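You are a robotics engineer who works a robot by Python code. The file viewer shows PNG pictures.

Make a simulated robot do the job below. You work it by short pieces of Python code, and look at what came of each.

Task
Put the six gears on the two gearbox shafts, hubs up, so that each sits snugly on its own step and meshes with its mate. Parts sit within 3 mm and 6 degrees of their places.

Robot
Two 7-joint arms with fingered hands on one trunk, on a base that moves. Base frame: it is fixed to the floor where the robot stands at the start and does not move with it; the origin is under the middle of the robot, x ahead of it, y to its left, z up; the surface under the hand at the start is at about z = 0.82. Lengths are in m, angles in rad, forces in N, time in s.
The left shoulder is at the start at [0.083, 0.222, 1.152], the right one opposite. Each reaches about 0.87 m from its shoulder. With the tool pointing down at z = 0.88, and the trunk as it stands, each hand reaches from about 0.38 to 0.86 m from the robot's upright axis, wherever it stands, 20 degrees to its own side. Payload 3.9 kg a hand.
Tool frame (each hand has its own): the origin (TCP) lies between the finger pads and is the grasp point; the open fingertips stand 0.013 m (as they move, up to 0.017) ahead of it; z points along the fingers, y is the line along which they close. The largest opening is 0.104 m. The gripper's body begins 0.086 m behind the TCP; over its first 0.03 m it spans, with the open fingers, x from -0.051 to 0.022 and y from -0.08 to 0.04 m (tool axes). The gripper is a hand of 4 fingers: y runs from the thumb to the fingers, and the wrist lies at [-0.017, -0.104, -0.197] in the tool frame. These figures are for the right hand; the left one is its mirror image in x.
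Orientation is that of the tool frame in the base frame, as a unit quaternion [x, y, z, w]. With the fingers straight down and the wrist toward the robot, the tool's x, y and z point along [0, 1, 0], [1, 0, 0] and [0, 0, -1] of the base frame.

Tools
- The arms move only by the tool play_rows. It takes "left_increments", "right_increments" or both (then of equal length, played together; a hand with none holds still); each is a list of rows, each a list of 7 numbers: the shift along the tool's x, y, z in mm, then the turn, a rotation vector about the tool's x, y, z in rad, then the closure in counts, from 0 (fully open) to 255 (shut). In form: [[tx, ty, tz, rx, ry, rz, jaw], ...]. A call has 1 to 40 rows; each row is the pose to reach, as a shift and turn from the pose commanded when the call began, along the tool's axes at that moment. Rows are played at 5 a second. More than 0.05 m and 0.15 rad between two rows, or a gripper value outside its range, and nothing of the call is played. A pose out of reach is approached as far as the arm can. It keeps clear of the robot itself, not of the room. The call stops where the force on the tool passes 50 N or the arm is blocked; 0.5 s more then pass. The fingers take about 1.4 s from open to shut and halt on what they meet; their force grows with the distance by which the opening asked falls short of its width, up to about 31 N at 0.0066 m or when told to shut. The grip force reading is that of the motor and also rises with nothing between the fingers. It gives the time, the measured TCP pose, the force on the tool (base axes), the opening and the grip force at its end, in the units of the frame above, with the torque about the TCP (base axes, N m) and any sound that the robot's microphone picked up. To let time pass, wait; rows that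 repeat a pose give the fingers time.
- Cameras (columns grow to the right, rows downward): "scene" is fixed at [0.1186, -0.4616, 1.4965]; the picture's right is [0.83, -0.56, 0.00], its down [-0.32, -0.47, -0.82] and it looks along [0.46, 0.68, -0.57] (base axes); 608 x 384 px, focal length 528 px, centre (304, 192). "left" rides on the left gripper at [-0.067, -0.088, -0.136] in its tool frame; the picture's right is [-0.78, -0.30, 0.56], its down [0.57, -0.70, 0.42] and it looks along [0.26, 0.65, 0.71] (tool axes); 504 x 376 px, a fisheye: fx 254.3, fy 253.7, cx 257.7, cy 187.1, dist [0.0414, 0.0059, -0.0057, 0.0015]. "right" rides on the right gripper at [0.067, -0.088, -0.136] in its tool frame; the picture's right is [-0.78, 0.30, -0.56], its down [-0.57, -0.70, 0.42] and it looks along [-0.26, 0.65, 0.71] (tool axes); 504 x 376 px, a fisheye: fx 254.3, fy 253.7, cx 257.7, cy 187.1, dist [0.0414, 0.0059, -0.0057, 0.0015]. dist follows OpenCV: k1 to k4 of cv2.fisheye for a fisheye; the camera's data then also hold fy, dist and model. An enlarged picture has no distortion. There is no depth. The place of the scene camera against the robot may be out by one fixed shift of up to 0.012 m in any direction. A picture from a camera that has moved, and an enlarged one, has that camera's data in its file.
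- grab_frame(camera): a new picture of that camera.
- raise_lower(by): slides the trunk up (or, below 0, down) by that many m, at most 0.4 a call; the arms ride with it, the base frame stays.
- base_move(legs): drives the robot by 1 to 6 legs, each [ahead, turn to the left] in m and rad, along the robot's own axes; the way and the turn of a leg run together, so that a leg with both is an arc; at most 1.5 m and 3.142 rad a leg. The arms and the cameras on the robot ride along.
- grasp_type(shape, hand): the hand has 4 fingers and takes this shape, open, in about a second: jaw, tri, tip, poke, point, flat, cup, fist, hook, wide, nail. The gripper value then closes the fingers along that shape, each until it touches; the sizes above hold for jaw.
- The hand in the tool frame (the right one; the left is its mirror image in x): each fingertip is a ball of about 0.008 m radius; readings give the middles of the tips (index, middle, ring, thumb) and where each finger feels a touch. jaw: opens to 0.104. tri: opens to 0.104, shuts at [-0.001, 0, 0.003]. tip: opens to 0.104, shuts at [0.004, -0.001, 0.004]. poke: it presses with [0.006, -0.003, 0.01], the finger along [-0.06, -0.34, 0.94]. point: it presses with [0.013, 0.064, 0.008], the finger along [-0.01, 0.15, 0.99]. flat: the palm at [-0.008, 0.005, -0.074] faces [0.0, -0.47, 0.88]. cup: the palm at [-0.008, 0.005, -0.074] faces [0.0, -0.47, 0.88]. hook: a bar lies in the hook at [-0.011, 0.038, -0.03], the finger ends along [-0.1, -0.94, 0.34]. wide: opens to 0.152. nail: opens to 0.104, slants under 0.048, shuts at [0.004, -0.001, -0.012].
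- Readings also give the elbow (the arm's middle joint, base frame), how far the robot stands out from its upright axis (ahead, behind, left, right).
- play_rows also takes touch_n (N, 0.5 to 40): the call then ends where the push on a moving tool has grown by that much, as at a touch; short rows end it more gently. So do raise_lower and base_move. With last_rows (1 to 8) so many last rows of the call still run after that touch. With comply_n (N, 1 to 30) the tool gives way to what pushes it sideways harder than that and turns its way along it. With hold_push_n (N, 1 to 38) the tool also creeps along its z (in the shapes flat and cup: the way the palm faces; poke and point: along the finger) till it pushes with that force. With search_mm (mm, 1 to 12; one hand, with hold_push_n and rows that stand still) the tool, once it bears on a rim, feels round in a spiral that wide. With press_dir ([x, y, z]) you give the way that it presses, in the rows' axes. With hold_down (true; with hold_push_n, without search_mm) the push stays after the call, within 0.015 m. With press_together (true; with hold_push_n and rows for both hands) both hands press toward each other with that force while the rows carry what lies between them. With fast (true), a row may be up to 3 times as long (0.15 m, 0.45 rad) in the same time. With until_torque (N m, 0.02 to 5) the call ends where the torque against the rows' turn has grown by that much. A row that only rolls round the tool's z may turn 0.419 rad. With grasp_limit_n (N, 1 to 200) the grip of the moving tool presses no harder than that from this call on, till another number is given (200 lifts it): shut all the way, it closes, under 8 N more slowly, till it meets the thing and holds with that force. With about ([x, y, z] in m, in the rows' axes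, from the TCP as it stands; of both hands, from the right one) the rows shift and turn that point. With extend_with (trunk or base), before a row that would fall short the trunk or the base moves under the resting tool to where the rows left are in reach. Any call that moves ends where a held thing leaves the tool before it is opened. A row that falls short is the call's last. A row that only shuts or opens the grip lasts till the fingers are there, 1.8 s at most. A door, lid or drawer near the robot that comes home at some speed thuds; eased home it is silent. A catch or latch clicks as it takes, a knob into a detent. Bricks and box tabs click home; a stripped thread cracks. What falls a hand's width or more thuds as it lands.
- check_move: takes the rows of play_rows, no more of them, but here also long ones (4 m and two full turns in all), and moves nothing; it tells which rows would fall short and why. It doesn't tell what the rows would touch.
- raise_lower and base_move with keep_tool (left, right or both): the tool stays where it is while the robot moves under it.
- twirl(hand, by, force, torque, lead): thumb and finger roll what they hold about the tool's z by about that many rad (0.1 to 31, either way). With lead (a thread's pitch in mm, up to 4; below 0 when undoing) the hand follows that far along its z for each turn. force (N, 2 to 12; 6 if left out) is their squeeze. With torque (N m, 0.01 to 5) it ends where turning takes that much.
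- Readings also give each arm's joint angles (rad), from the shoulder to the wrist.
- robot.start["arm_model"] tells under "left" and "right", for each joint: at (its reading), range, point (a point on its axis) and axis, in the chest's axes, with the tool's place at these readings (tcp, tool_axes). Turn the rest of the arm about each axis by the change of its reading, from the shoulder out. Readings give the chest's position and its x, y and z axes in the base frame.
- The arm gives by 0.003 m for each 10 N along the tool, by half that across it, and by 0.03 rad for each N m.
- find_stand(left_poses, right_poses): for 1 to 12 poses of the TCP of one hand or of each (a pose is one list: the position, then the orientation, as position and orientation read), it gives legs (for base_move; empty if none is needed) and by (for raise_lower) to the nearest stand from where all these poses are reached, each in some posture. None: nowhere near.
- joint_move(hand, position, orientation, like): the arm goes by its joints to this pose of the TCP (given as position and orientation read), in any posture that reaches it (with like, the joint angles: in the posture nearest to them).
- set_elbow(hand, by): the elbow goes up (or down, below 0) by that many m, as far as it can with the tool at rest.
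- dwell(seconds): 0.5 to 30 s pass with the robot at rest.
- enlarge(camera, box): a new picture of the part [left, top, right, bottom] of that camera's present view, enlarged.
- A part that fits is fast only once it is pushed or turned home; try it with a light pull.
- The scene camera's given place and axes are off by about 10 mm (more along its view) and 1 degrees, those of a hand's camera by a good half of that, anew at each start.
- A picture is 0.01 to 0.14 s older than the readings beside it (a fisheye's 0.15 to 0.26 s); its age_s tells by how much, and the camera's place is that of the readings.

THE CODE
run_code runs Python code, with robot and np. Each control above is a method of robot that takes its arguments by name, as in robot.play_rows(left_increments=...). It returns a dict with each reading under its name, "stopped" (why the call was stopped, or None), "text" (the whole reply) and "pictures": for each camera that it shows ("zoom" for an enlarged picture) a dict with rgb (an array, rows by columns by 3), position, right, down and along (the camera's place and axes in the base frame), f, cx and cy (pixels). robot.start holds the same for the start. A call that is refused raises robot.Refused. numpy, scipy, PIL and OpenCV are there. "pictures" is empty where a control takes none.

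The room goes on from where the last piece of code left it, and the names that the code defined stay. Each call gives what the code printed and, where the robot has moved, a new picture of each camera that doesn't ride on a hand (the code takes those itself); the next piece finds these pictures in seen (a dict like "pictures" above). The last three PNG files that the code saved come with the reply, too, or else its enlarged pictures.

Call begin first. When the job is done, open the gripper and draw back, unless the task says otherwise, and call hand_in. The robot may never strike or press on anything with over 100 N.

Request:
begin()

```text
The code runs in /workdir/runs/start0.
clock: 0.0
left_position: [0.5543, 0.2451, 1.088]
left_orientation: [0.707, 0.707, 0.0, 0.001]
left_wrist_force: [0.6, 0.4, -0.4]
left_ft_torque: [0.0, 0.01, -0.01]
left_grip_width: 0.1035
left_grasp_force: 0.1
left_shape: jaw
left_fingertips: [[-0.0124, 0.0588, 0.0036], [0.0114, 0.0595, 0.0037], [0.0347, 0.0593, 0.0005], [-0.0004, -0.0597, 0.0007]]
left_joint angles: [0.686, 0.983, -0.187, 2.175, 0.942, -1.808, 0.784]
left_elbow: [0.251, 0.4381, 1.0517]
right_position: [0.5352, -0.1976, 1.1422]
right_orientation: [0.707, 0.707, 0.0, 0.0]
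right_wrist_force: [-0.1, 0.3, 0.5]
right_ft_torque: [0.02, 0.03, -0.01]
right_grip_width: 0.1036
right_grasp_force: 0.1
right_shape: jaw
right_fingertips: [[0.012, 0.0594, 0.0035], [-0.0112, 0.0602, 0.0037], [-0.0357, 0.0587, -0.0007], [0.0005, -0.0605, 0.001]]
right_joint angles: [1.094, 1.269, -0.415, 1.854, -1.864, 1.674, -2.445]
right_elbow: [0.2539, -0.4554, 1.1743]
trunk travel left (down, up): [-0.6, 0.34]
robot x, y, heading: [-0.0012, -0.001, -0.002]
stands out: [0.632, 0.235, 0.519, 0.535]
chest position: [0.0002, 0.0002, 1.1473]
chest axes: [[1.0, 0.0, -0.0002], [0.0, 1.0, 0.0], [0.0002, 0.0, 1.0]]
at 0 s; pictures: scene
```

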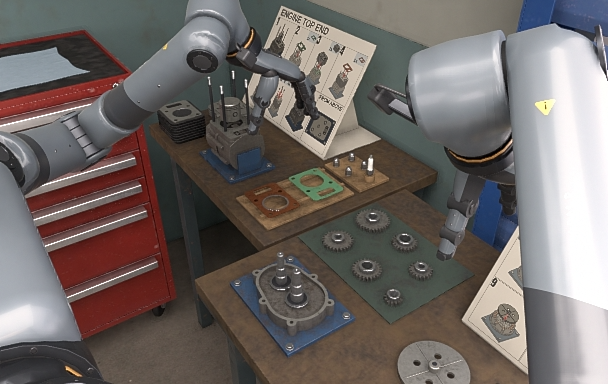

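```python
from PIL import Image
import cv2, json
def save(p, name):
    Image.fromarray(p['rgb']).save(name)
print({k:v for k,v in robot.start.items() if k not in('pictures','text','arm_model')})
print(robot.start['arm_model'])
for k,p in robot.start['pictures'].items(): print(k,{a:b for a,b in p.items() if a!='rgb'})
r=robot.enlarge(camera='scene',box=[220,190,480,370]); save(r['pictures']['zoom'],'a.png'); print(r['text'])
r=robot.grab_frame(camera='right'); save(r['pictures']['right'],'b.png'); print(r['text'])
r=robot.grab_frame(camera='left'); save(r['pictures']['left'],'c.png')
```

```text
{'stopped': None, 'clock': 0.0, 'left_position': [0.5543, 0.2451, 1.088], 'left_orientation': [0.707, 0.707, 0.0, 0.001], 'left_wrist_force': [0.6, 0.4, -0.4], 'left_ft_torque': [0.0, 0.01, -0.01], 'left_grip_width': 0.1035, 'left_grasp_force': 0.1, 'left_shape': 'jaw', 'left_fingertips': [[-0.0124, 0.0588, 0.0036], [0.0114, 0.0595, 0.0037], [0.0347, 0.0593, 0.0005], [-0.0004, -0.0597, 0.0007]], 'left_joint angles': [0.686, 0.983, -0.187, 2.175, 0.942, -1.808, 0.784], 'left_elbow': [0.251, 0.4381, 1.0517], 'right_position': [0.5352, -0.1976, 1.1422], 'right_orientation': [0.707, 0.707, 0.0, 0.0], 'right_wrist_force': [-0.1, 0.3, 0.5], 'right_ft_torque': [0.02, 0.03, -0.01], 'right_grip_width': 0.1036, 'right_grasp_force': 0.1, 'right_shape': 'jaw', 'right_fingertips': [[0.012, 0.0594, 0.0035], [-0.0112, 0.0602, 0.0037], [-0.0357, 0.0587, -0.0007], [0.0005, -0.0605, 0.001]], 'right_joint angles': [1.094, 1.269, -0.415, 1.854, -1.864, 1.674, -2.445], 'right_elbow': [0.2539, -0.4554, 1.1743], 'trunk travel left (down, up)': [-0.6, 0.34], 'robot x, y, heading': [-0.0012, -0.001, -0.002], 'stands out': [0.632, 0.235, 0.519, 0.535], 'chest position': [0.0002, 0.0002, 1.1473], 'chest axes':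 [[1.0, 0.0, -0.0002], [0.0, 1.0, 0.0], [0.0002, 0.0, 1.0]]}
{'left': {'at': [0.68644, 0.98349, -0.1871, 2.17503, 0.94213, -1.80903, 0.78383], 'range': [[-1.15192, 2.96706], [-0.40143, 2.56563], [-2.56563, 2.56563], [0.03491, 2.51327], [-2.86234, 2.86234], [-2.00713, 2.00713], [-3.00197, 3.00197]], 'point': [[0.0698, 0.1535, 0.0001], [0.0828, 0.2217, 0.0045], [0.1254, 0.2894, -0.029], [0.2498, 0.4386, -0.0933], [0.3204, 0.3779, -0.0292], [0.4495, 0.2625, 0.1367], [0.4826, 0.2625, 0.0928]], 'axis': [[0.0001, -0.9553, -0.2955], [0.7734, -0.1873, 0.6056], [-0.4915, -0.7805, 0.3863], [0.2495, -0.5512, -0.7962], [-0.4074, 0.6861, -0.6027], [-0.5638, -0.7081, -0.425], [-0.602, 0.0, 0.7985]], 'slides': [False, False, False, False, False, False, False], 'tcp': [0.554, 0.2457, -0.0598], 'tool_axes': [[0.0001, 1.0, 0.0], [1.0, -0.0001, 0.0002], [0.0002, 0.0, -1.0]]}, 'right': {'at': [1.09467, 1.26955, -0.41609, 1.85319, -1.86419, 1.67464, -2.44503], 'range': [[-1.15192, 2.96706], [-0.40143, 2.56563], [-2.56563, 2.56563], [0.03491, 2.51327], [-2.86234, 2.86234], [-2.00713, 2.00713], [-3.00197, 3.00197]], 'point': [[0.0698, -0.1535, 0.0001], [0.088, -0.2198, 0.0107], [0.1317, -0.2948, 0.0104], [0.2547, -0.4574, 0.0264], [0.3347, -0.4091, 0.0901], [0.4299, -0.214, 0.1919], [0.463, -0.214, 0.148]], 'axis': [[-0.0001, -0.9553, 0.2955], [-0.4581, -0.2627, -0.8492], [0.5027, -0.8644, -0.0038], [-0.4853, -0.2859, 0.8263], [0.5469, 0.6381, 0.542], [-0.5127, 0.7671, -0.3857], [0.6017, 0.0005, -0.7988]], 'slides': [False, False, False, False, False, False, False], 'tcp': [0.5343, -0.1971, -0.0046], 'tool_axes': [[-0.0003, 1.0, 0.0004], [1.0, 0.0003, -0.0002], [-0.0002, 0.0004, -1.0]]}}
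scene {'position': array([ 0.1186, -0.4616,  1.4965]), 'right': array([ 0.8318, -0.5551,  0.    ]), 'down': array([-0.3162, -0.4738, -0.8219]), 'along': array([ 0.4562,  0.6837, -0.5696]), 'f': 527.5, 'cx': 304.0, 'cy': 192.0, 'age_s': 0.094}
right {'position': array([ 0.4463, -0.1294,  1.2807]), 'right': array([ 0.2981, -0.775 ,  0.5571]), 'down': array([-0.7003, -0.5742, -0.4242]), 'along': array([ 0.6487, -0.2637, -0.7139]), 'f': 254.3, 'cx': 257.7, 'cy': 187.1, 'fy': 253.7, 'dist': array([ 0.0414,  0.0059, -0.0057,  0.0015]), 'model': 'fisheye', 'age_s': 0.216}
left {'position': array([0.4662, 0.1779, 1.2236]), 'right': array([-0.2955, -0.7754, -0.5582]), 'down': array([-0.7019,  0.5725, -0.4237]), 'along': array([ 0.6481,  0.2666, -0.7134]), 'f': 254.3, 'cx': 257.7, 'cy': 187.1, 'fy': 253.7, 'dist': array([ 0.0414,  0.0059, -0.0057,  0.0015]), 'model': 'fisheye', 'age_s': 0.232}
2.13 times; it has an f, cx and cy of its own
taken
at 0 s; pictures: a.png, b.png, c.png
```

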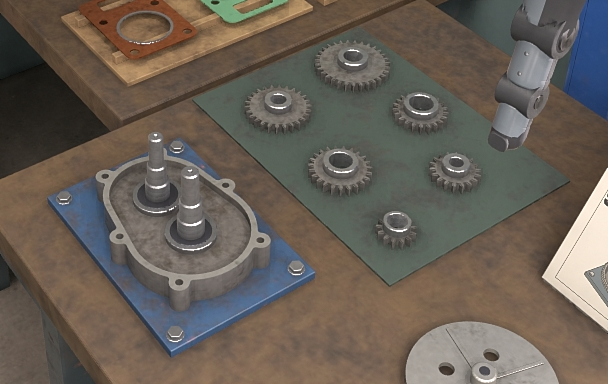

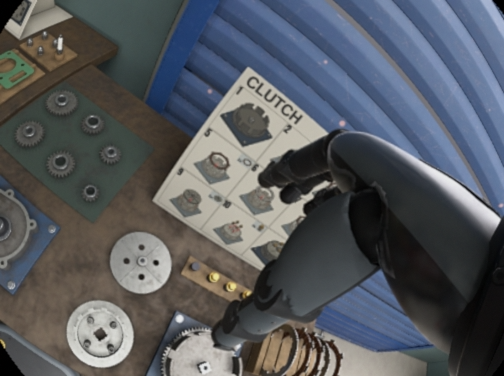

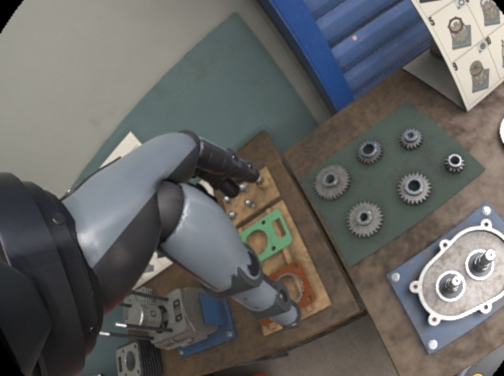

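```python
r=robot.enlarge(camera='scene',box=[240,240,340,335]); z1=r['pictures']['zoom']; save(z1,'a.png'); print(r['text'],{a:b for a,b in z1.items() if a!='rgb'},z1['rgb'].shape)
r=robot.enlarge(camera='scene',box=[315,200,425,270]); z2=r['pictures']['zoom']; save(z2,'b.png'); print(r['text'])
r=robot.enlarge(camera='scene',box=[340,245,450,315]); z3=r['pictures']['zoom']; save(z3,'c.png'); print(r['text'])
```

```text
4.04 times; it has an f, cx and cy of its own {'position': array([ 0.1186, -0.4616,  1.4965]), 'right': array([ 0.8318, -0.5551,  0.    ]), 'down': array([-0.3162, -0.4738, -0.8219]), 'along': array([ 0.4562,  0.6837, -0.5696]), 'f': 2132.3, 'cx': 360.6, 'cy': -194.0, 'age_s': 0.094} (384, 608, 3)
5.49 times; it has an f, cx and cy of its own
5.49 times; it has an f, cx and cy of its own
at 0 s; pictures: a.png, b.png, c.png
```

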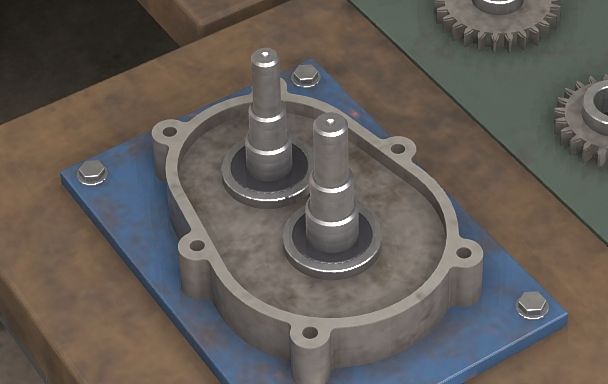

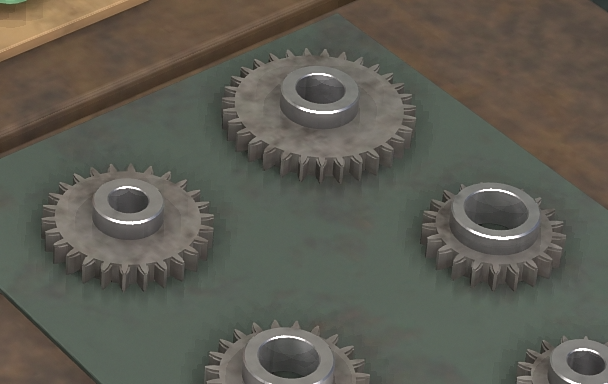

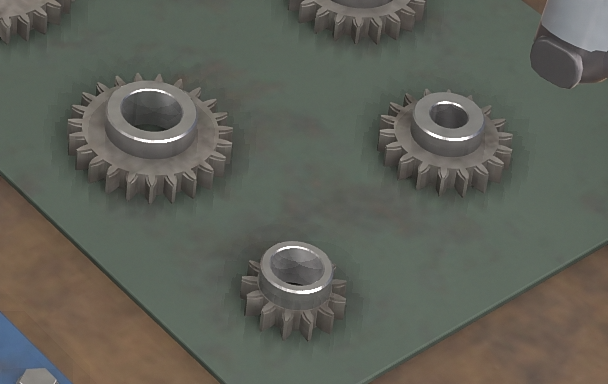

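```python
from scipy.spatial.transform import Rotation as Rot
np.set_printoptions(precision=4,suppress=True,linewidth=150)
def ray(p,u,v):
    if p.get('model')=='fisheye':
        K=np.array([[p['f'],0,p['cx']],[0,p['fy'],p['cy']],[0,0,1.]])
        q=cv2.fisheye.undistortPoints(np.array([[[u,v]]],float),K,np.array(p['dist'],float))[0,0]
    else:
        q=[(u-p['cx'])/p['f'],(v-p['cy'])/p.get('fy',p['f'])]
    d=q[0]*np.array(p['right'])+q[1]*np.array(p['down'])+np.array(p['along'])
    return np.array(p['position']),d/np.linalg.norm(d)
def onz(p,u,v,z):
    o,d=ray(p,u,v); return o+d*(z-o[2])/d[2]
def proj(p,X):
    X=np.atleast_2d(X)-np.array(p['position'])
    c=np.stack([X@p['right'],X@p['down'],X@p['along']],1)
    a=c[:,:2]/c[:,2:]
    if p.get('model')=='fisheye':
        r=np.linalg.norm(c[:,:2],axis=1); th=np.arctan2(r,c[:,2]); k=p['dist']
        td=th*(1+k[0]*th**2+k[1]*th**4+k[2]*th**6+k[3]*th**8)
        a=c[:,:2]*(td/np.maximum(r,1e-9))[:,None]
    return a*np.array([p['f'],p.get('fy',p['f'])])+np.array([p['cx'],p['cy']])
def tri(rays):
    A=np.zeros((3,3));b=np.zeros(3)
    for o,d in rays:
        M=np.eye(3)-np.outer(d,d);A+=M;b+=M@o
    X=np.linalg.solve(A,b)
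    return X,[np.linalg.norm(np.cross(X-o,d)) for o,d in rays]
S=robot.start['pictures']
pts={'A':((z2,319,89),(332,181),(63,100)),'B':((z2,128,200),(365,218),(29,132)),'C':((z2,496,209),(370,150),(93,122)),
'D':((z3,151,108),(414,187),(61,163)),'E':((z3,448,114),(412,137),(111,153)),'F':((z3,296,265),(456,160),(91,191))}
for k,(a,l,rr) in pts.items():
    print(k,tri([ray(*a),ray(S['left'],*l),ray(S['right'],*rr)]), onz(*a,0.84))
print(tri([ray(z1,264,53),ray(S['left'],456,279)]))
print(tri([ray(z1,330,122),ray(S['left'],490,254)]))
print(onz(z1,268,172,0.84),onz(z1,332,237,0.84))
```

```text
A (array([0.7281, 0.187 , 0.8259]), [np.float64(0.0032368367985369834), np.float64(0.0013992483187770094), np.float64(0.0027447528725790447)]) [0.7132 0.1757 0.84  ]
B (array([0.6271, 0.1756, 0.826 ]), [np.float64(0.001817791498925809), np.float64(0.0048411343235588294), np.float64(0.003578639694646596)]) [0.615  0.1632 0.84  ]
C (array([0.7326, 0.0957, 0.8274]), [np.float64(0.0019503291521400948), np.float64(0.002244421568116043), np.float64(0.002612730846035844)]) [0.7202 0.087  0.84  ]
D (array([0.6228, 0.0793, 0.824 ]), [np.float64(0.0022005260655239287), np.float64(0.004495084244789071), np.float64(0.0050828578276150395)]) [0.611  0.0691 0.84  ]
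E (array([0.7027, 0.0195, 0.8255]), [np.float64(0.0025785536583594866), np.float64(0.002390527420107331), np.float64(0.004325665724409732)]) [0.691  0.0122 0.84  ]
F (array([ 0.6137, -0.0046,  0.8272]), [np.float64(0.002081127168579588), np.float64(0.0043835627062654755), np.float64(0.0036221617792051453)]) [ 0.6029 -0.0117  0.84  ]
(array([0.4675, 0.1261, 0.8973]), [np.float64(0.0049672828816001244), np.float64(0.0049672828815999475)])
(array([0.4672, 0.0759, 0.8972]), [np.float64(0.00419966096654098), np.float64(0.004199660966540982)])
[0.4565 0.1171 0.84  ] [0.4587 0.0697 0.84  ]
at 0 s; pictures: none, as the robot has not moved
```

```python
import pickle
ST=dict(robot.start)
JAW={'left':0,'right':0}
def upd(r):
    for k,v in r.items():
        if k not in('pictures',): ST[k]=v
    return r
def pose(h):
    return np.array(ST[h+'_position'],float),Rot.from_quat(ST[h+'_orientation']).as_matrix()
R0=np.array([[0,1,0],[1,0,0],[0,0,-1.]])
def Rd(yaw=0,tx=0,ty=0):
    # yaw about base z (deg), tilts about base x,y
    return Rot.from_euler('xy',[tx,ty],degrees=True).as_matrix()@Rot.from_euler('z',yaw,degrees=True).as_matrix()@R0
def mkrows(h,p,R=None,jaw=None,step=0.025,rstep=0.08,hold=0):
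    p0,Rc=pose(h)
    if R is None: R=Rc
    if jaw is None: jaw=JAW[h]
    d=Rc.T@(np.array(p)-p0); rv=Rot.from_matrix(Rc.T@R).as_rotvec()
    n=int(max(1,np.ceil(np.linalg.norm(d)/step),np.ceil(np.linalg.norm(rv)/rstep)))
    n=min(n,40-hold)
    rows=[[*(d*1000*(i+1)/n),*(rv*(i+1)/n),jaw] for i in range(n)]
    rows+= [rows[-1]]*hold
    return [[float(x) for x in r] for r in rows]
def show(h):
    p,R=pose(h)
    print(h,'p',p,'err rot',np.degrees(Rot.from_matrix(R@R0.T).as_rotvec()).round(2),'F',ST[h+'_wrist_force'],'T',ST[h+'_ft_torque'],'w',ST[h+'_grip_width'],'gf',ST[h+'_grasp_force'],'stop',ST['stopped'],'t',ST['clock'])
def goto(h,p,R=None,jaw=None,step=0.025,rstep=0.08,hold=0,quiet=False,**kw):
    rows=mkrows(h,p,R,jaw,step,rstep,hold)
    if jaw is not None: JAW[h]=jaw
    r=upd(robot.play_rows(**{h+'_increments':rows},**kw))
    if not quiet: show(h)
    return r
r=goto('right',[0.50,0.02,1.0],Rd(0))
print(r['text']); print(r['pictures'].keys())
r=robot.grab_frame(camera='right'); save(r['pictures']['right'],'b.png'); print(r.keys())
```

```text
right p [0.499  0.0197 1.0005] err rot [0. 0. 0.] F [1.8, -0.2, 0.2] T [-0.01, 0.0, 0.02] w 0.1039 gf 0.1 stop None t 2.9
clock: 2.9
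left_position: [0.5544, 0.2448, 1.088]
left_orientation: [0.707, 0.707, 0.0, 0.001]
left_wrist_force: [0.5, 0.3, 0.1]
left_ft_torque: [0.02, 0.0, 0.0]
left_grip_width: 0.1035
left_grasp_force: 0.0
left_shape: jaw
left_fingertips: [[-0.0124, 0.0588, 0.0036], [0.0114, 0.0595, 0.0037], [0.0347, 0.0593, 0.0005], [-0.0004, -0.0597, 0.0007]]
left_joint angles: [0.681, 0.983, -0.188, 2.176, 0.937, -1.805, 0.784]
left_elbow: [0.2499, 0.439, 1.0574]
right_position: [0.499, 0.0197, 1.0005]
right_orientation: [0.707, 0.707, 0.0, 0.0]
right_wrist_force: [1.8, -0.2, 0.2]
right_ft_torque: [-0.01, 0.0, 0.02]
right_grip_width: 0.1039
right_grasp_force: 0.1
right_shape: jaw
right_fingertips: [[0.012, 0.0594, 0.0035], [-0.0112, 0.0602, 0.0037], [-0.0351, 0.0605, 0.0002], [0.0005, -0.0605, 0.001]]
right_joint angles: [1.237, 0.707, -0.862, 1.923, -2.278, 1.733, -1.911]
right_elbow: [0.3554, -0.3335, 1.1189]
right joints allow a turn about the tool's z of: [5.585, -0.873]
trunk travel left (down, up): [-0.6, 0.34]
robot x, y, heading: [-0.0012, -0.001, -0.002]
stands out: [0.632, 0.235, 0.518, 0.399]
chest position: [0.0009, -0.0006, 1.1493]
chest axes: [[1.0, 0.0, 0.0], [0.0, 1.0, 0.0004], [0.0, -0.0004, 1.0]]
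dict_keys([])
dict_keys(['stopped', 'text', 'taken', 'pictures'])
at 3 s; pictures: scene, b.png
```

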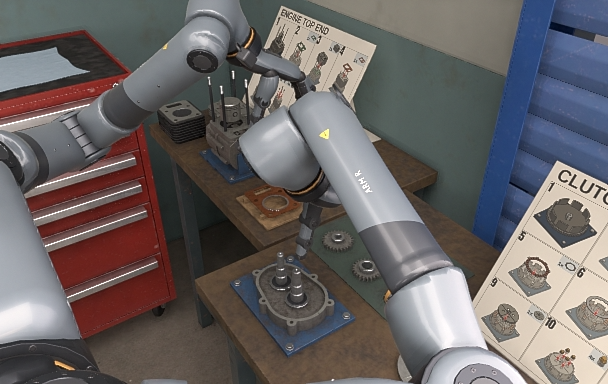

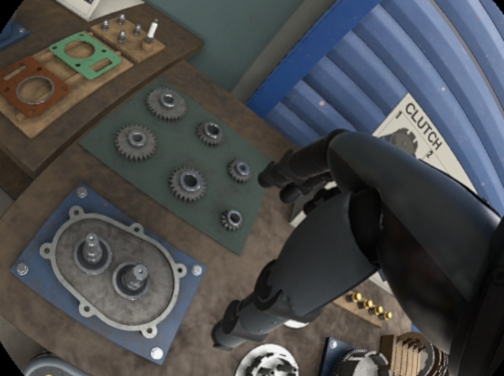

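```python
def zoom(cam,box):
    return robot.enlarge(camera=cam,box=[int(round(b)) for b in box])['pictures']['zoom']
def zoomat(cam,X,half=42,full=None):
    if full is None: full=robot.grab_frame(camera=cam)['pictures'][cam]
    u,v=proj(full,X)[0]
    H,W=full['rgb'].shape[:2]
    hw=half; hh=half*H/W
    u=np.clip(u,hw,W-hw); v=np.clip(v,hh,H-hh)
    return zoom(cam,[u-hw,v-hh,u+hw,v+hh])
za=zoom('right',[55,220,175,310]); save(za,'a.png'); print({a:b for a,b in za.items() if a!='rgb'},za['rgb'].shape)
zb=zoom('right',[105,80,235,170]); save(zb,'b.png')
zc=zoom('right',[150,145,270,235]); save(zc,'c.png')
```

```text
{'position': array([0.4119, 0.0874, 1.1379]), 'right': array([ 0.2963, -0.7757,  0.5573]), 'down': array([-0.702 , -0.5725, -0.4236]), 'along': array([ 0.6476, -0.2658, -0.7142]), 'f': 679.5, 'cx': 733.1, 'cy': -16.7, 'age_s': 0.225} (504, 504, 3)
at 3 s; pictures: a.png, b.png, c.png
```

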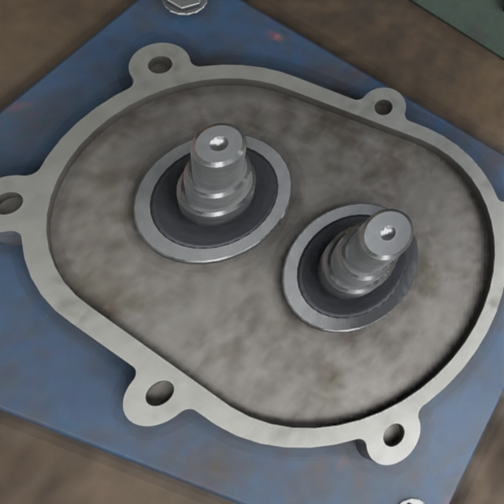

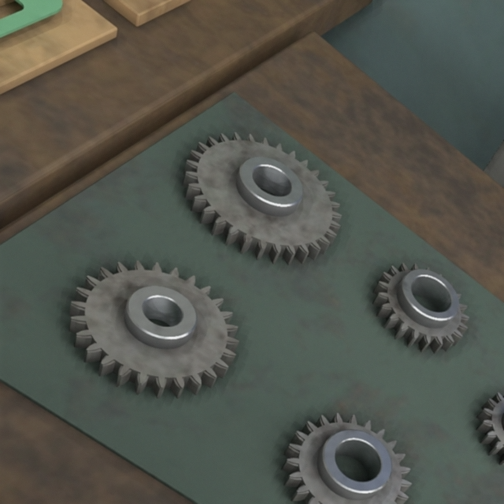

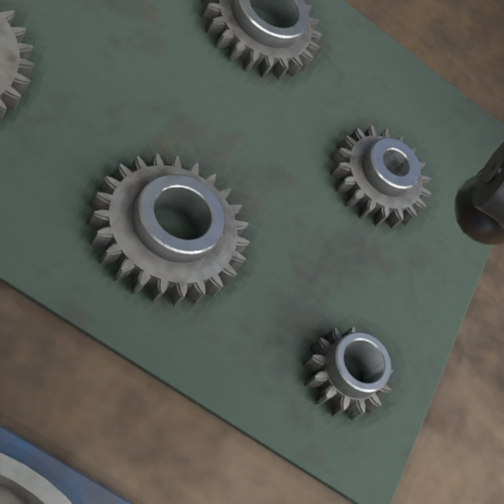

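```python
G={'A':[0.728,0.187,0.826],'B':[0.627,0.176,0.826],'C':[0.733,0.096,0.826],'D':[0.623,0.079,0.826],'E':[0.703,0.0195,0.826],'F':[0.614,-0.005,0.826]}
SH={'L':[0.467,0.126,0.86],'R':[0.467,0.076,0.86]}
views=[]
def collect(h,targets,half=48):
    upd(robot.dwell(seconds=0.6))
    full=robot.grab_frame(camera=h)['pictures'][h]
    p,R=pose(h)
    V={'h':h,'p':p,'R':R,'full':full,'z':{}}
    for k,X in targets.items():
        u,v=proj(full,X)[0]
        c=(np.array(X)-full['position']); ang=np.degrees(np.arccos(c@full['along']/np.linalg.norm(c)))
        if 15<u<490 and 15<v<362 and ang<55:
            dist=np.linalg.norm(c)
            hw=max(32,254*0.05/dist)
            hw=min(hw,90)
            uu=np.clip(u,hw,504-hw);vv=np.clip(v,hw,376-hw)
            try: V['z'][k]=zoom(h,[uu-hw,vv-hw,uu+hw,vv+hw])
            except robot.Refused as e: print(k,e)
    views.append(V); print(len(views)-1,list(V['z']))
    return V
T={**G,**SH,'m1':[0.56,0.05,0.815],'m2':[0.55,0.16,0.815],'b1':[0.43,0.17,0.82],'b2':[0.50,0.03,0.82]}
collect('right',T)
for p,R in [([0.60,0.02,0.97],Rd(0)),([0.66,0.07,0.96],Rd(0)),([0.60,0.08,0.97],Rd(35)),([0.47,0.08,0.97],Rd(35)),([0.45,0.03,0.97],Rd(0))]:
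    goto('right',p,R); collect('right',T)
def mosaic(ims,n=3,s=None):
    if s: ims=[cv2.resize(i,s,interpolation=cv2.INTER_AREA) for i in ims]
    h=max(i.shape[0] for i in ims);w=max(i.shape[1] for i in ims)
    m=int(np.ceil(len(ims)/n));M=np.zeros((h*m,w*n,3),np.uint8)
    for j,i in enumerate(ims): M[j//n*h:j//n*h+i.shape[0],j%n*w:j%n*w+i.shape[1]]=i
    return M
Image.fromarray(mosaic([V['full']['rgb'] for V in views])).save('a.png')
```

```text
0 ['A', 'B', 'C', 'D', 'E', 'F', 'L', 'R', 'm1', 'm2', 'b1', 'b2']
right p [0.602  0.0209 0.9697] err rot [-0.08  0.24  0.  ] F [-0.7, -0.4, 0.1] T [0.0, 0.02, 0.01] w 0.1039 gf 0.1 stop None t 4.9
1 ['A', 'B', 'C', 'D', 'E', 'F', 'm1', 'm2', 'b2']
right p [0.6601 0.0707 0.9598] err rot [-0.08  0.08  0.16] F [0.1, -1.1, -0.2] T [0.01, 0.01, 0.0] w 0.1039 gf 0.0 stop None t 6.7
2 ['A', 'B', 'C', 'D', 'E', 'F', 'm1', 'm2']
right p [0.5993 0.0799 0.9697] err rot [ 0.16  0.   34.97] F [0.5, -0.1, -0.6] T [0.01, 0.0, -0.01] w 0.1039 gf 0.1 stop None t 9.2
3 ['A', 'B', 'C', 'D', 'E', 'F', 'L', 'R', 'm1', 'm2', 'b2']
right p [0.4696 0.0799 0.9709] err rot [ 0.08  0.08 34.82] F [1.1, 0.3, 0.1] T [0.02, -0.03, 0.02] w 0.1039 gf 0.1 stop None t 11.4
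4 ['A', 'B', 'C', 'D', 'E', 'F', 'L', 'R', 'm1', 'm2', 'b1', 'b2']
right p [0.4475 0.0291 0.9689] err rot [-0.24 -0.41  0.  ] F [0.3, -0.1, 0.2] T [0.0, 0.0, 0.0] w 0.1039 gf 0.1 stop None t 13.9
5 ['A', 'B', 'C', 'D', 'E', 'F', 'L', 'R', 'm1', 'm2', 'b1', 'b2']
at 14 s; pictures: scene, a.png
```

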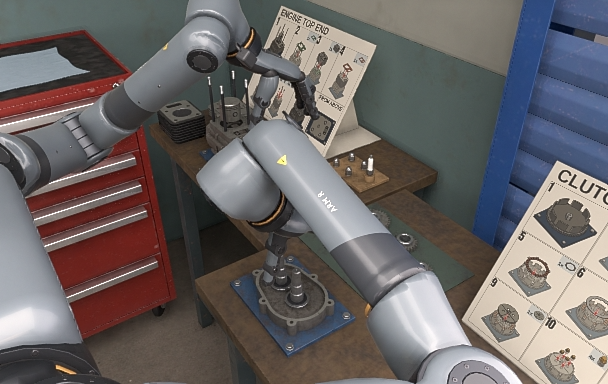

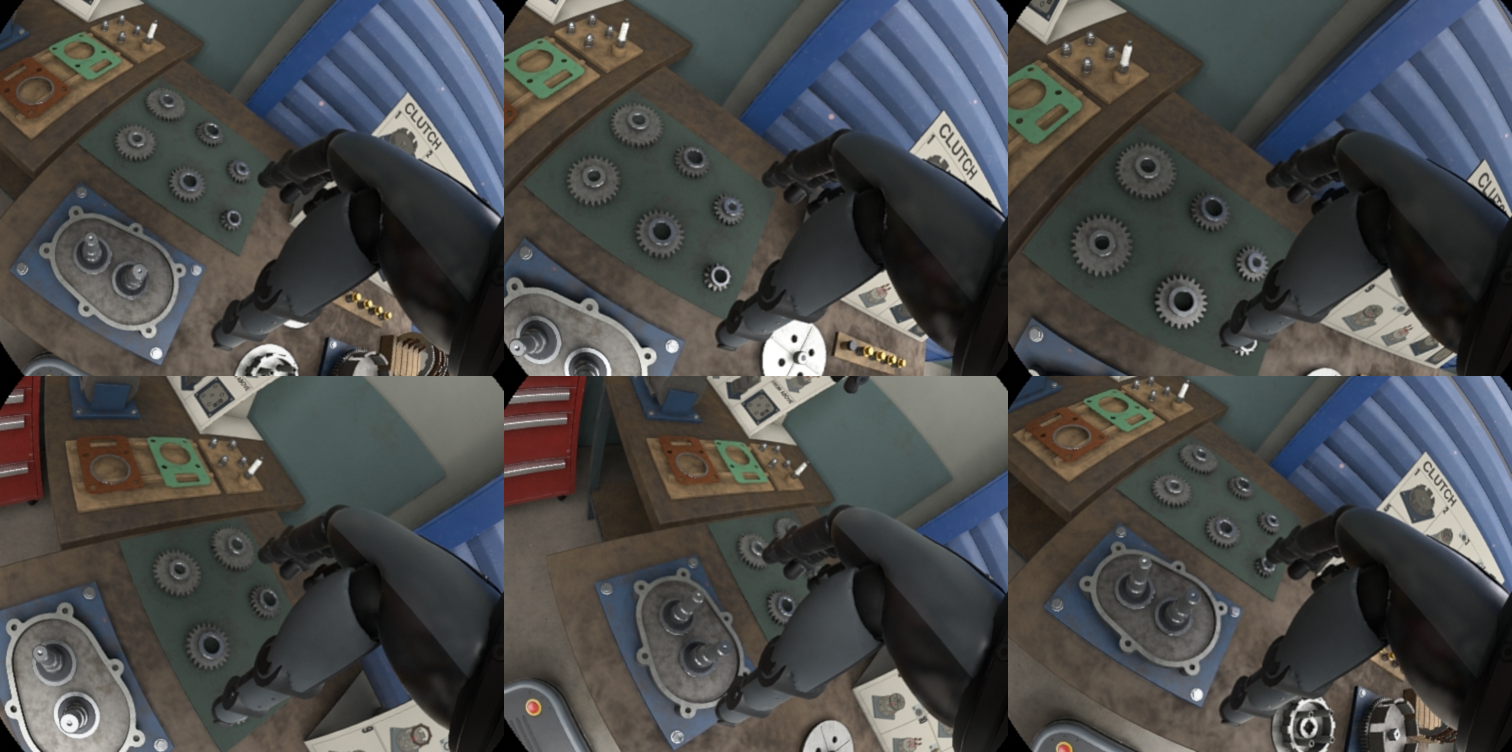

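```python
goto('left',[0.52,0.32,1.15],Rd(0))
for p,R in [([0.47,0.0,0.99],Rd(-35)),([0.62,0.0,0.98],Rd(-35)),([0.60,0.04,0.98],Rd(0,0,20)),([0.48,0.05,0.99],Rd(0,0,20)),([0.45,0.05,0.98],Rd(10,0,-20)),([0.58,0.04,0.98],Rd(10,15,-15))]:
    rows=mkrows('right',p,R)
    c=robot.check_move(right_increments=rows); print(c['text'][:200])
    goto('right',p,R); collect('right',T)
Image.fromarray(mosaic([V['full']['rgb'] for V in views[6:]])).save('a.png')
```

```text
left p [0.5203 0.3208 1.1483] err rot [-0.08 -0.08  0.  ] F [-0.5, -0.5, -0.7] T [0.02, 0.01, -0.01] w 0.1035 gf 0.1 stop None t 16.0
every row is in reach
right fingertips at the last pose, as now bent (base frame): [[0.527, -0.024, 0.988], [0.514, -0.043, 0.987], [0.501, -0.063, 0.991], [0.422, 0.035, 0.99]]
right p [0.4709 0.0002 0.9918] err rot [  0.08   0.08 -35.08] F [0.9, 0.4, -0.7] T [0.01, 0.0, -0.02] w 0.1039 gf 0.1 stop None t 18.0
6 ['A', 'B', 'C', 'D', 'E', 'F', 'L', 'R', 'm1', 'm2', 'b2']
every row is in reach
right fingertips at the last pose, as now bent (base frame): [[0.676, -0.024, 0.975], [0.663, -0.043, 0.974], [0.65, -0.063, 0.978], [0.571, 0.035, 0.978]]
right p [ 0.6203 -0.0002  0.9786] err rot [ -0.25   0.08 -34.82] F [0.1, -0.5, 1.0] T [0.03, 0.0, -0.02] w 0.1039 gf 0.1 stop None t 20.3
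7 ['A', 'B', 'C', 'D', 'E', 'F', 'm1']
every row is in reach
right fingertips at the last pose, as now bent (base frame): [[0.655, 0.052, 0.957], [0.655, 0.03, 0.955], [0.656, 0.005, 0.959], [0.544, 0.041, 1.0]]
right p [0.5993 0.0408 0.98  ] err rot [ 0.24 20.44  0.33] F [0.9, -0.5, 0.0] T [0.04, -0.01, -0.03] w 0.1039 gf 0.2 stop None t 23.1
8 ['A', 'B', 'C', 'D', 'E', 'F', 'L', 'R', 'm1', 'm2', 'b1', 'b2']
every row is in reach
right fingertips at the last pose, as now bent (base frame): [[0.535, 0.062, 0.967], [0.536, 0.039, 0.965], [0.537, 0.015, 0.969], [0.424, 0.051, 1.009]]
right p [0.4813 0.0503 0.9895] err rot [-0.16 19.71 -0.57] F [-0.3, -0.1, 0.1] T [-0.01, 0.03, 0.02] w 0.1039 gf 0.1 stop None t 25.0
9 ['A', 'B', 'C', 'D', 'E', 'F', 'L', 'R', 'm1', 'm2', 'b1', 'b2']
every row is in reach
right fingertips at the last pose, as now bent (base frame): [[0.503, 0.072, 0.997], [0.508, 0.049, 0.998], [0.51, 0.026, 1.003], [0.394, 0.039, 0.959]]
right p [0.4492 0.0505 0.9816] err rot [ -1.55 -20.14  10.19] F [0.4, 0.1, -0.3] T [-0.01, 0.04, 0.0] w 0.1039 gf 0.0 stop None t 27.8
10 ['A', 'B', 'C', 'D', 'E', 'F', 'L', 'R', 'm1', 'm2', 'b1', 'b2']
every row is in reach
right fingertips at the last pose, as now bent (base frame): [[0.633, 0.061, 0.996], [0.639, 0.04, 0.991], [0.644, 0.016, 0.99], [0.523, 0.03, 0.96]]
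right p [0.5797 0.0396 0.9782] err rot [ 13.39 -16.32  11.84] F [-0.2, 0.6, -0.3] T [0.0, 0.01, -0.01] w 0.1039 gf 0.1 stop None t 30.1
11 ['A', 'B', 'C', 'D', 'E', 'F', 'L', 'm1', 'm2']
at 31 s; pictures: scene, a.png
```

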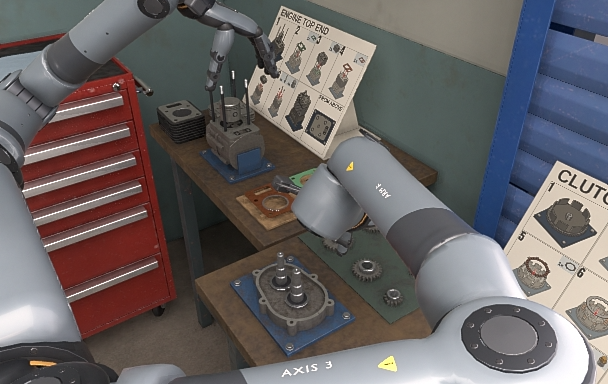

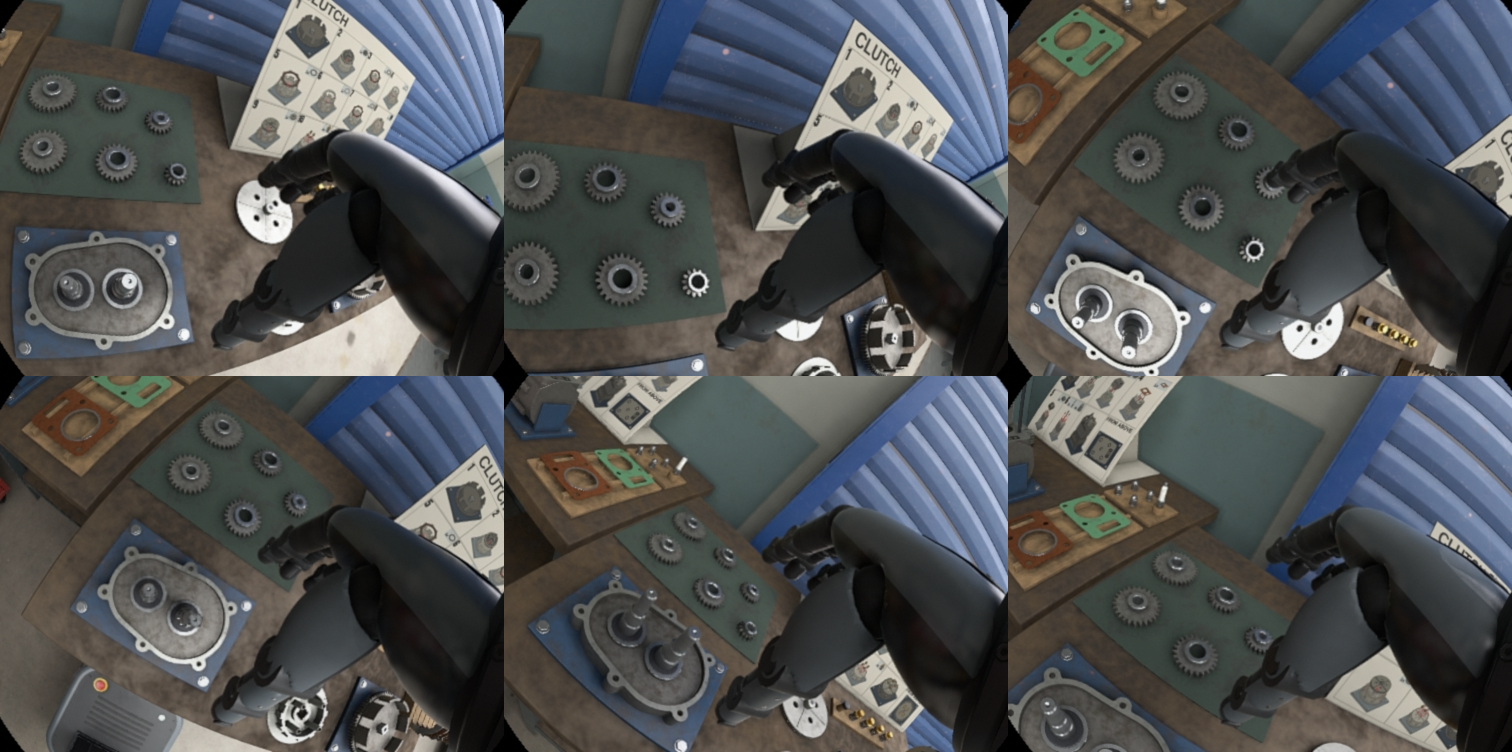

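```python
pickle.dump(views,open('views.pkl','wb'))
def rect(p,x0,x1,y0,y1,z,res):
    # image: rows = -x, cols = -y (as seen from the robot looking down)
    xs=np.arange(x1,x0,-res); ys=np.arange(y1,y0,-res)
    XX,YY=np.meshgrid(xs,ys,indexing='ij')
    P=np.stack([XX.ravel(),YY.ravel(),np.full(XX.size,z)],1)
    uv=proj(p,P).reshape(*XX.shape,2).astype(np.float32)
    H,W=p['rgb'].shape[:2]
    m=(uv[...,0]>1)&(uv[...,0]<W-2)&(uv[...,1]>1)&(uv[...,1]<H-2)
    im=cv2.remap(p['rgb'],uv[...,0]-0.5,uv[...,1]-0.5,cv2.INTER_CUBIC)
    return im,m,uv
sift=cv2.SIFT_create(contrastThreshold=0.008,edgeThreshold=10)
def feats(p,X,half=0.06,res=0.0003,z=0.815):
    im,m,uv=rect(p,X[0]-half,X[0]+half,X[1]-half,X[1]+half,z,res)
    g=cv2.cvtColor(im,cv2.COLOR_RGB2GRAY)
    g=cv2.GaussianBlur(g,(0,0),1.0)
    mm=cv2.erode(m.astype(np.uint8),np.ones((21,21),np.uint8))
    kp,de=sift.detectAndCompute(g,mm)
    if de is None: return None
    pt=np.array([k.pt for k in kp]); sz=np.array([k.size for k in kp])
    W=np.stack([X[0]+half-pt[:,1]*res,X[1]+half-pt[:,0]*res,np.full(len(pt),z)],1)
    return dict(uv=proj(p,W),W=W,de=de,sz=sz*res,p=p)
FE=[]
for V in views:
    FE.append({k:feats(p,T[k]) for k,p in V['z'].items()})
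print([sum(len(f['W']) for f in F.values() if f) for F in FE])
ims=[rect(V['z']['D'],0.56,0.68,0.02,0.14,0.815,0.0003)[0] for V in views]
Image.fromarray(mosaic(ims,4)).save('a.png')
```

```text
[2980, 1882, 1672, 2585, 2578, 2800, 2704, 1375, 2586, 3100, 2832, 2210]
at 31 s; pictures: a.png
```

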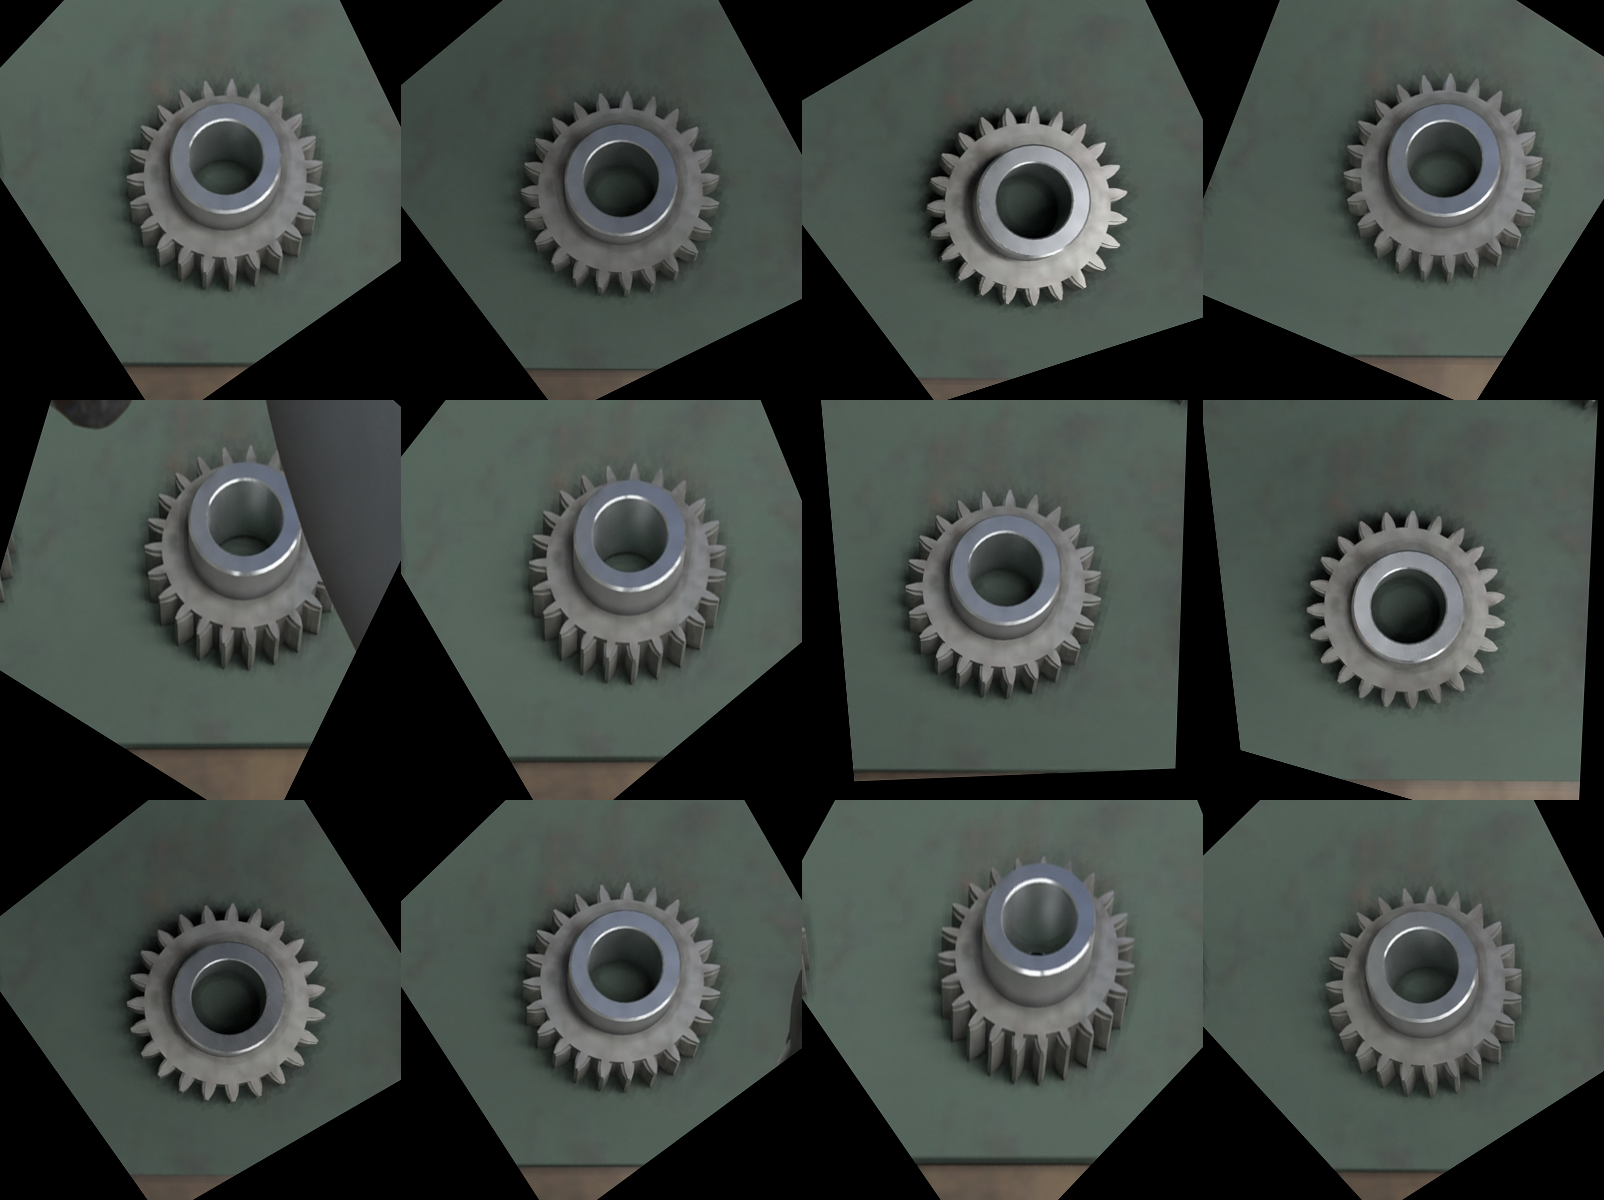

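```python
from scipy.optimize import least_squares
import scipy.sparse as sp
def camR(p):
    M=np.stack([p['right'],p['down'],p['along']],1); U,_,Vt=np.linalg.svd(M); return U@Vt
def buildtracks(views,FE,maxd=0.022):
    bf=cv2.BFMatcher()
    tracks=[]
    keys=set(k for F in FE for k in F)
    for k in keys:
        idx=[i for i,F in enumerate(FE) if F.get(k)]
        par={}
        def find(a):
            while par.setdefault(a,a)!=a: a=par[a]
            return a
        for a in idx:
            for b in idx:
                if b<=a: continue
                fa,fb=FE[a][k],FE[b][k]
                if len(fa['W'])<3 or len(fb['W'])<3: continue
                D=np.linalg.norm(fa['de'][:,None]-fb['de'][None],axis=2)
                far=np.linalg.norm(fa['W'][:,None]-fb['W'][None],axis=2)>maxd
                D[far]=1e3
                j=D.argmin(1); s=np.sort(D,1); back=D.argmin(0)
                for i in range(len(j)):
                    if s[i,0]<170 and s[i,0]<0.6*s[i,1] and back[j[i]]==i and 0.8<fa['sz'][i]/fb['sz'][j[i]]<1.25:
                        par[find((a,i))]=find((b,j[i]))
        gr={}
        for n in list(par): gr.setdefault(find(n),[]).append(n)
        for g in gr.values():
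            vs=[v for v,_ in g]
            if len(g)>=4 and len(set(vs))==len(vs):
                tr=[]
                for v,i in g:
                    f=FE[v][k];p=f['p'];u,w=f['uv'][i]
                    tr.append((v,(u-p['cx'])/p['f'],(w-p['cy'])/p['f'],f['W'][i]))
                tracks.append(tr)
    return tracks
tracks=buildtracks(views,FE); print(len(tracks),sum(map(len,tracks)))
def solve(views,tracks,sig_t=0.0002,sig_r=0.0008,x0=None,pervw=True):
    vi=np.array([o[0] for t in tracks for o in t]); ti=np.array([j for j,t in enumerate(tracks) for o in t])
    d=np.array([[o[1],o[2],1] for t in tracks for o in t]); d/=np.linalg.norm(d,axis=1)[:,None]
    Rs=np.array([camR(V['full']) for V in views]); Ps=np.array([V['full']['position'] for V in views]); n=len(views); nt=len(tracks)
    def geo(x):
        dR=Rot.from_rotvec(x[3:6]).as_matrix(); e=x[6:].reshape(n,6) if pervw else np.zeros((n,6))
        Rv=Rot.from_rotvec(e[:,3:]).as_matrix()@Rs@dR; Pv=Ps+Rs@x[:3]+e[:,:3]
        D=np.einsum('nij,nj->ni',Rv[vi],d); O=Pv[vi]
        M=np.eye(3)[None]-D[:,:,None]*D[:,None,:]
        A=np.zeros((nt,3,3));b=np.zeros((nt,3)); np.add.at(A,ti,M); np.add.at(b,ti,np.einsum('nij,nj->ni',M,O))
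        X=np.linalg.solve(A,b[...,None])[...,0]
        r=np.einsum('nij,nj->ni',M,X[ti]-O)
        return X,r,e
    def f(x):
        X,r,e=geo(x)
        r=r/0.00025; nr=np.linalg.norm(r,axis=1,keepdims=True); r=r/np.sqrt(1+nr)
        return np.r_[r.ravel(),(e[:,:3]/sig_t).ravel(),(e[:,3:]/sig_r).ravel(),x[:3]/0.005,x[3:6]/0.012]
    if x0 is None: x0=np.zeros(6)
    x0=np.r_[x0[:6],np.zeros(6*n if pervw else 0)]
    s=least_squares(f,x0,x_scale=0.001,max_nfev=30)
    X,r,e=geo(s.x); nr=np.linalg.norm(r,axis=1)
    tm=np.zeros(nt); np.maximum.at(tm,ti,nr)
    return s.x,X,tm,nr,e
x,X,tm,nr,e=solve(views,tracks,pervw=False); print(x[:6],np.median(nr),np.percentile(tm,[25,50,75]))
tr2=[t for t,m in zip(tracks,tm) if m<0.0012]
x,X,tm,nr,e=solve(views,tr2,x0=x,pervw=False); print(len(tr2),x[:6],np.median(nr),np.percentile(tm,[25,50,75]))
x1,X,tm,nr,e=solve(views,tr2,x0=x); print(len(tr2),x1[:6],np.median(nr),np.percentile(tm,[25,50,75])); print(e*1000)
tr3=[t for t,m in zip(tr2,tm) if m<0.0004]
x1,X,tm,nr,e=solve(views,tr3,x0=x); print(len(tr3),x1[:6],np.median(nr),np.percentile(tm,[25,50,75])); print(e*1000)
print(np.histogram(X[:,2],bins=np.arange(0.79,0.86,0.002)))
```

```text
940 5524
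[ 0.0048 -0.0054  0.0058  0.0151 -0.0124  0.0077] 0.0008138332338592075 [0.0012 0.0016 0.0019]
223 [ 0.0035 -0.0058  0.0065  0.0147 -0.0125  0.0028] 0.0005323742911774214 [0.0007 0.0008 0.001 ]
223 [ 0.0023 -0.0031  0.0064  0.0172 -0.008   0.0077] 0.00010346901913666505 [0.0001 0.0002 0.0003]
[[-0.5015  0.1108  0.0658  0.697   0.6343  0.5292]
 [-0.245  -0.0149 -0.2598 -0.4351  1.505   0.2239]
 [ 0.0496 -0.4912 -0.0344 -2.1443 -0.0907 -0.908 ]
 [-0.1164  0.2452 -0.2189  0.5753  0.7388  1.8275]
 [ 0.1986  0.2767  0.0703  0.9153 -0.544   0.4034]
 [-0.3071  0.1783 -0.0421  0.2683  0.6635  0.39  ]
 [ 0.4156 -0.2253 -0.052   0.136  -0.8001 -1.6447]
 [-0.0288  0.3172 -0.0203  1.4959  0.2092  0.2091]
 [ 0.0581  0.1461  0.2861  0.9707 -0.4735  0.6522]
 [ 0.2204 -0.5404  0.1341 -2.6223 -1.4962 -1.5831]
 [-0.0571 -0.0466  0.0716  0.2551 -0.1122  0.3157]
 [ 0.3136  0.0442 -0.0005 -0.3657 -0.4768  0.0113]]
192 [ 0.0023 -0.003   0.0064  0.0174 -0.0079  0.0079] 9.202933437022385e-05 [0.0001 0.0002 0.0002]
[[-0.4861  0.1189  0.0949  0.7239  0.7862  0.4471]
 [-0.2493 -0.0306 -0.2458 -0.461   1.4875  0.2466]
 [ 0.0575 -0.4986 -0.03   -2.1791 -0.1498 -0.8782]
 [-0.1205  0.2585 -0.2138  0.6073  0.7219  1.7939]
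 [ 0.1818  0.286   0.0636  0.9508 -0.4986  0.4842]
 [-0.2823  0.1684 -0.0863  0.3405  0.7523  0.4477]
 [ 0.388  -0.2043 -0.0314  0.1077 -0.7522 -1.7881]
 [-0.0172  0.3119 -0.0223  1.4519  0.1598  0.2277]
 [ 0.0695  0.1462  0.2605  0.9616 -0.5113  0.7297]
 [ 0.1999 -0.5458  0.1631 -2.7035 -1.629  -1.5396]
 [-0.0463 -0.0413  0.04    0.3217 -0.0215  0.3386]
 [ 0.305   0.0308  0.0073 -0.3648 -0.4835 -0.0248]]
(array([ 0,  0,  0,  0,  0,  0,  0,  0,  0,  0,  0,  0,  0,  0,  7, 15,  4,  3,  3,  2, 34, 91,  3,  1,  0,  1,  4, 15,  1,  0,  8,  0,  0,  0]), array([0.79 , 0.792, 0.794, 0.796, 0.798, 0.8  , 0.802, 0.804, 0.806, 0.808, 0.81 , 0.812, 0.814, 0.816, 0.818, 0.82 , 0.822, 0.824, 0.826, 0.828,
       0.83 , 0.832, 0.834, 0.836, 0.838, 0.84 , 0.842, 0.844, 0.846, 0.848, 0.85 , 0.852, 0.854, 0.856, 0.858]))
at 31 s; pictures: none, as the robot has not moved
```

```python
CAL={'right':x1[:6].copy(),'left':np.zeros(6)}
def corr(p,h='right',e=None):
    q=dict(p); Rc=camR(p); c=CAL[h]
    Rn=Rc@Rot.from_rotvec(c[3:]).as_matrix(); P=np.array(p['position'])+Rc@c[:3]
    if e is not None: Rn=Rot.from_rotvec(e[3:]).as_matrix()@Rn; P=P+e[:3]
    q['position']=P;q['right'],q['down'],q['along']=Rn.T
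    return q
for V,ee in zip(views,e):
    V['c']={k:corr(p,'right',ee) for k,p in V['z'].items()}
for V in views[:4]:
    print(V['R'].T@(corr(V['full'])['position']-V['p']), V['R'].T@(V['full']['position']-V['p']))
import matplotlib; matplotlib.use('Agg')
```

```text
[ 0.0659 -0.0801 -0.1353] [ 0.0677 -0.087  -0.1373]
[ 0.0657 -0.0817 -0.1355] [ 0.0675 -0.0886 -0.1375]
[ 0.0669 -0.0827 -0.1351] [ 0.0687 -0.0896 -0.1371]
[ 0.065  -0.0815 -0.1363] [ 0.0668 -0.0884 -0.1383]
Traceback (most recent call last):
  File "code10", line 13, in <module>
    import matplotlib; matplotlib.use('Agg')
    ^^^^^^^^^^^^^^^^^
ModuleNotFoundError: No module named 'matplotlib'
at 31 s; pictures: none, as the robot has not moved
```

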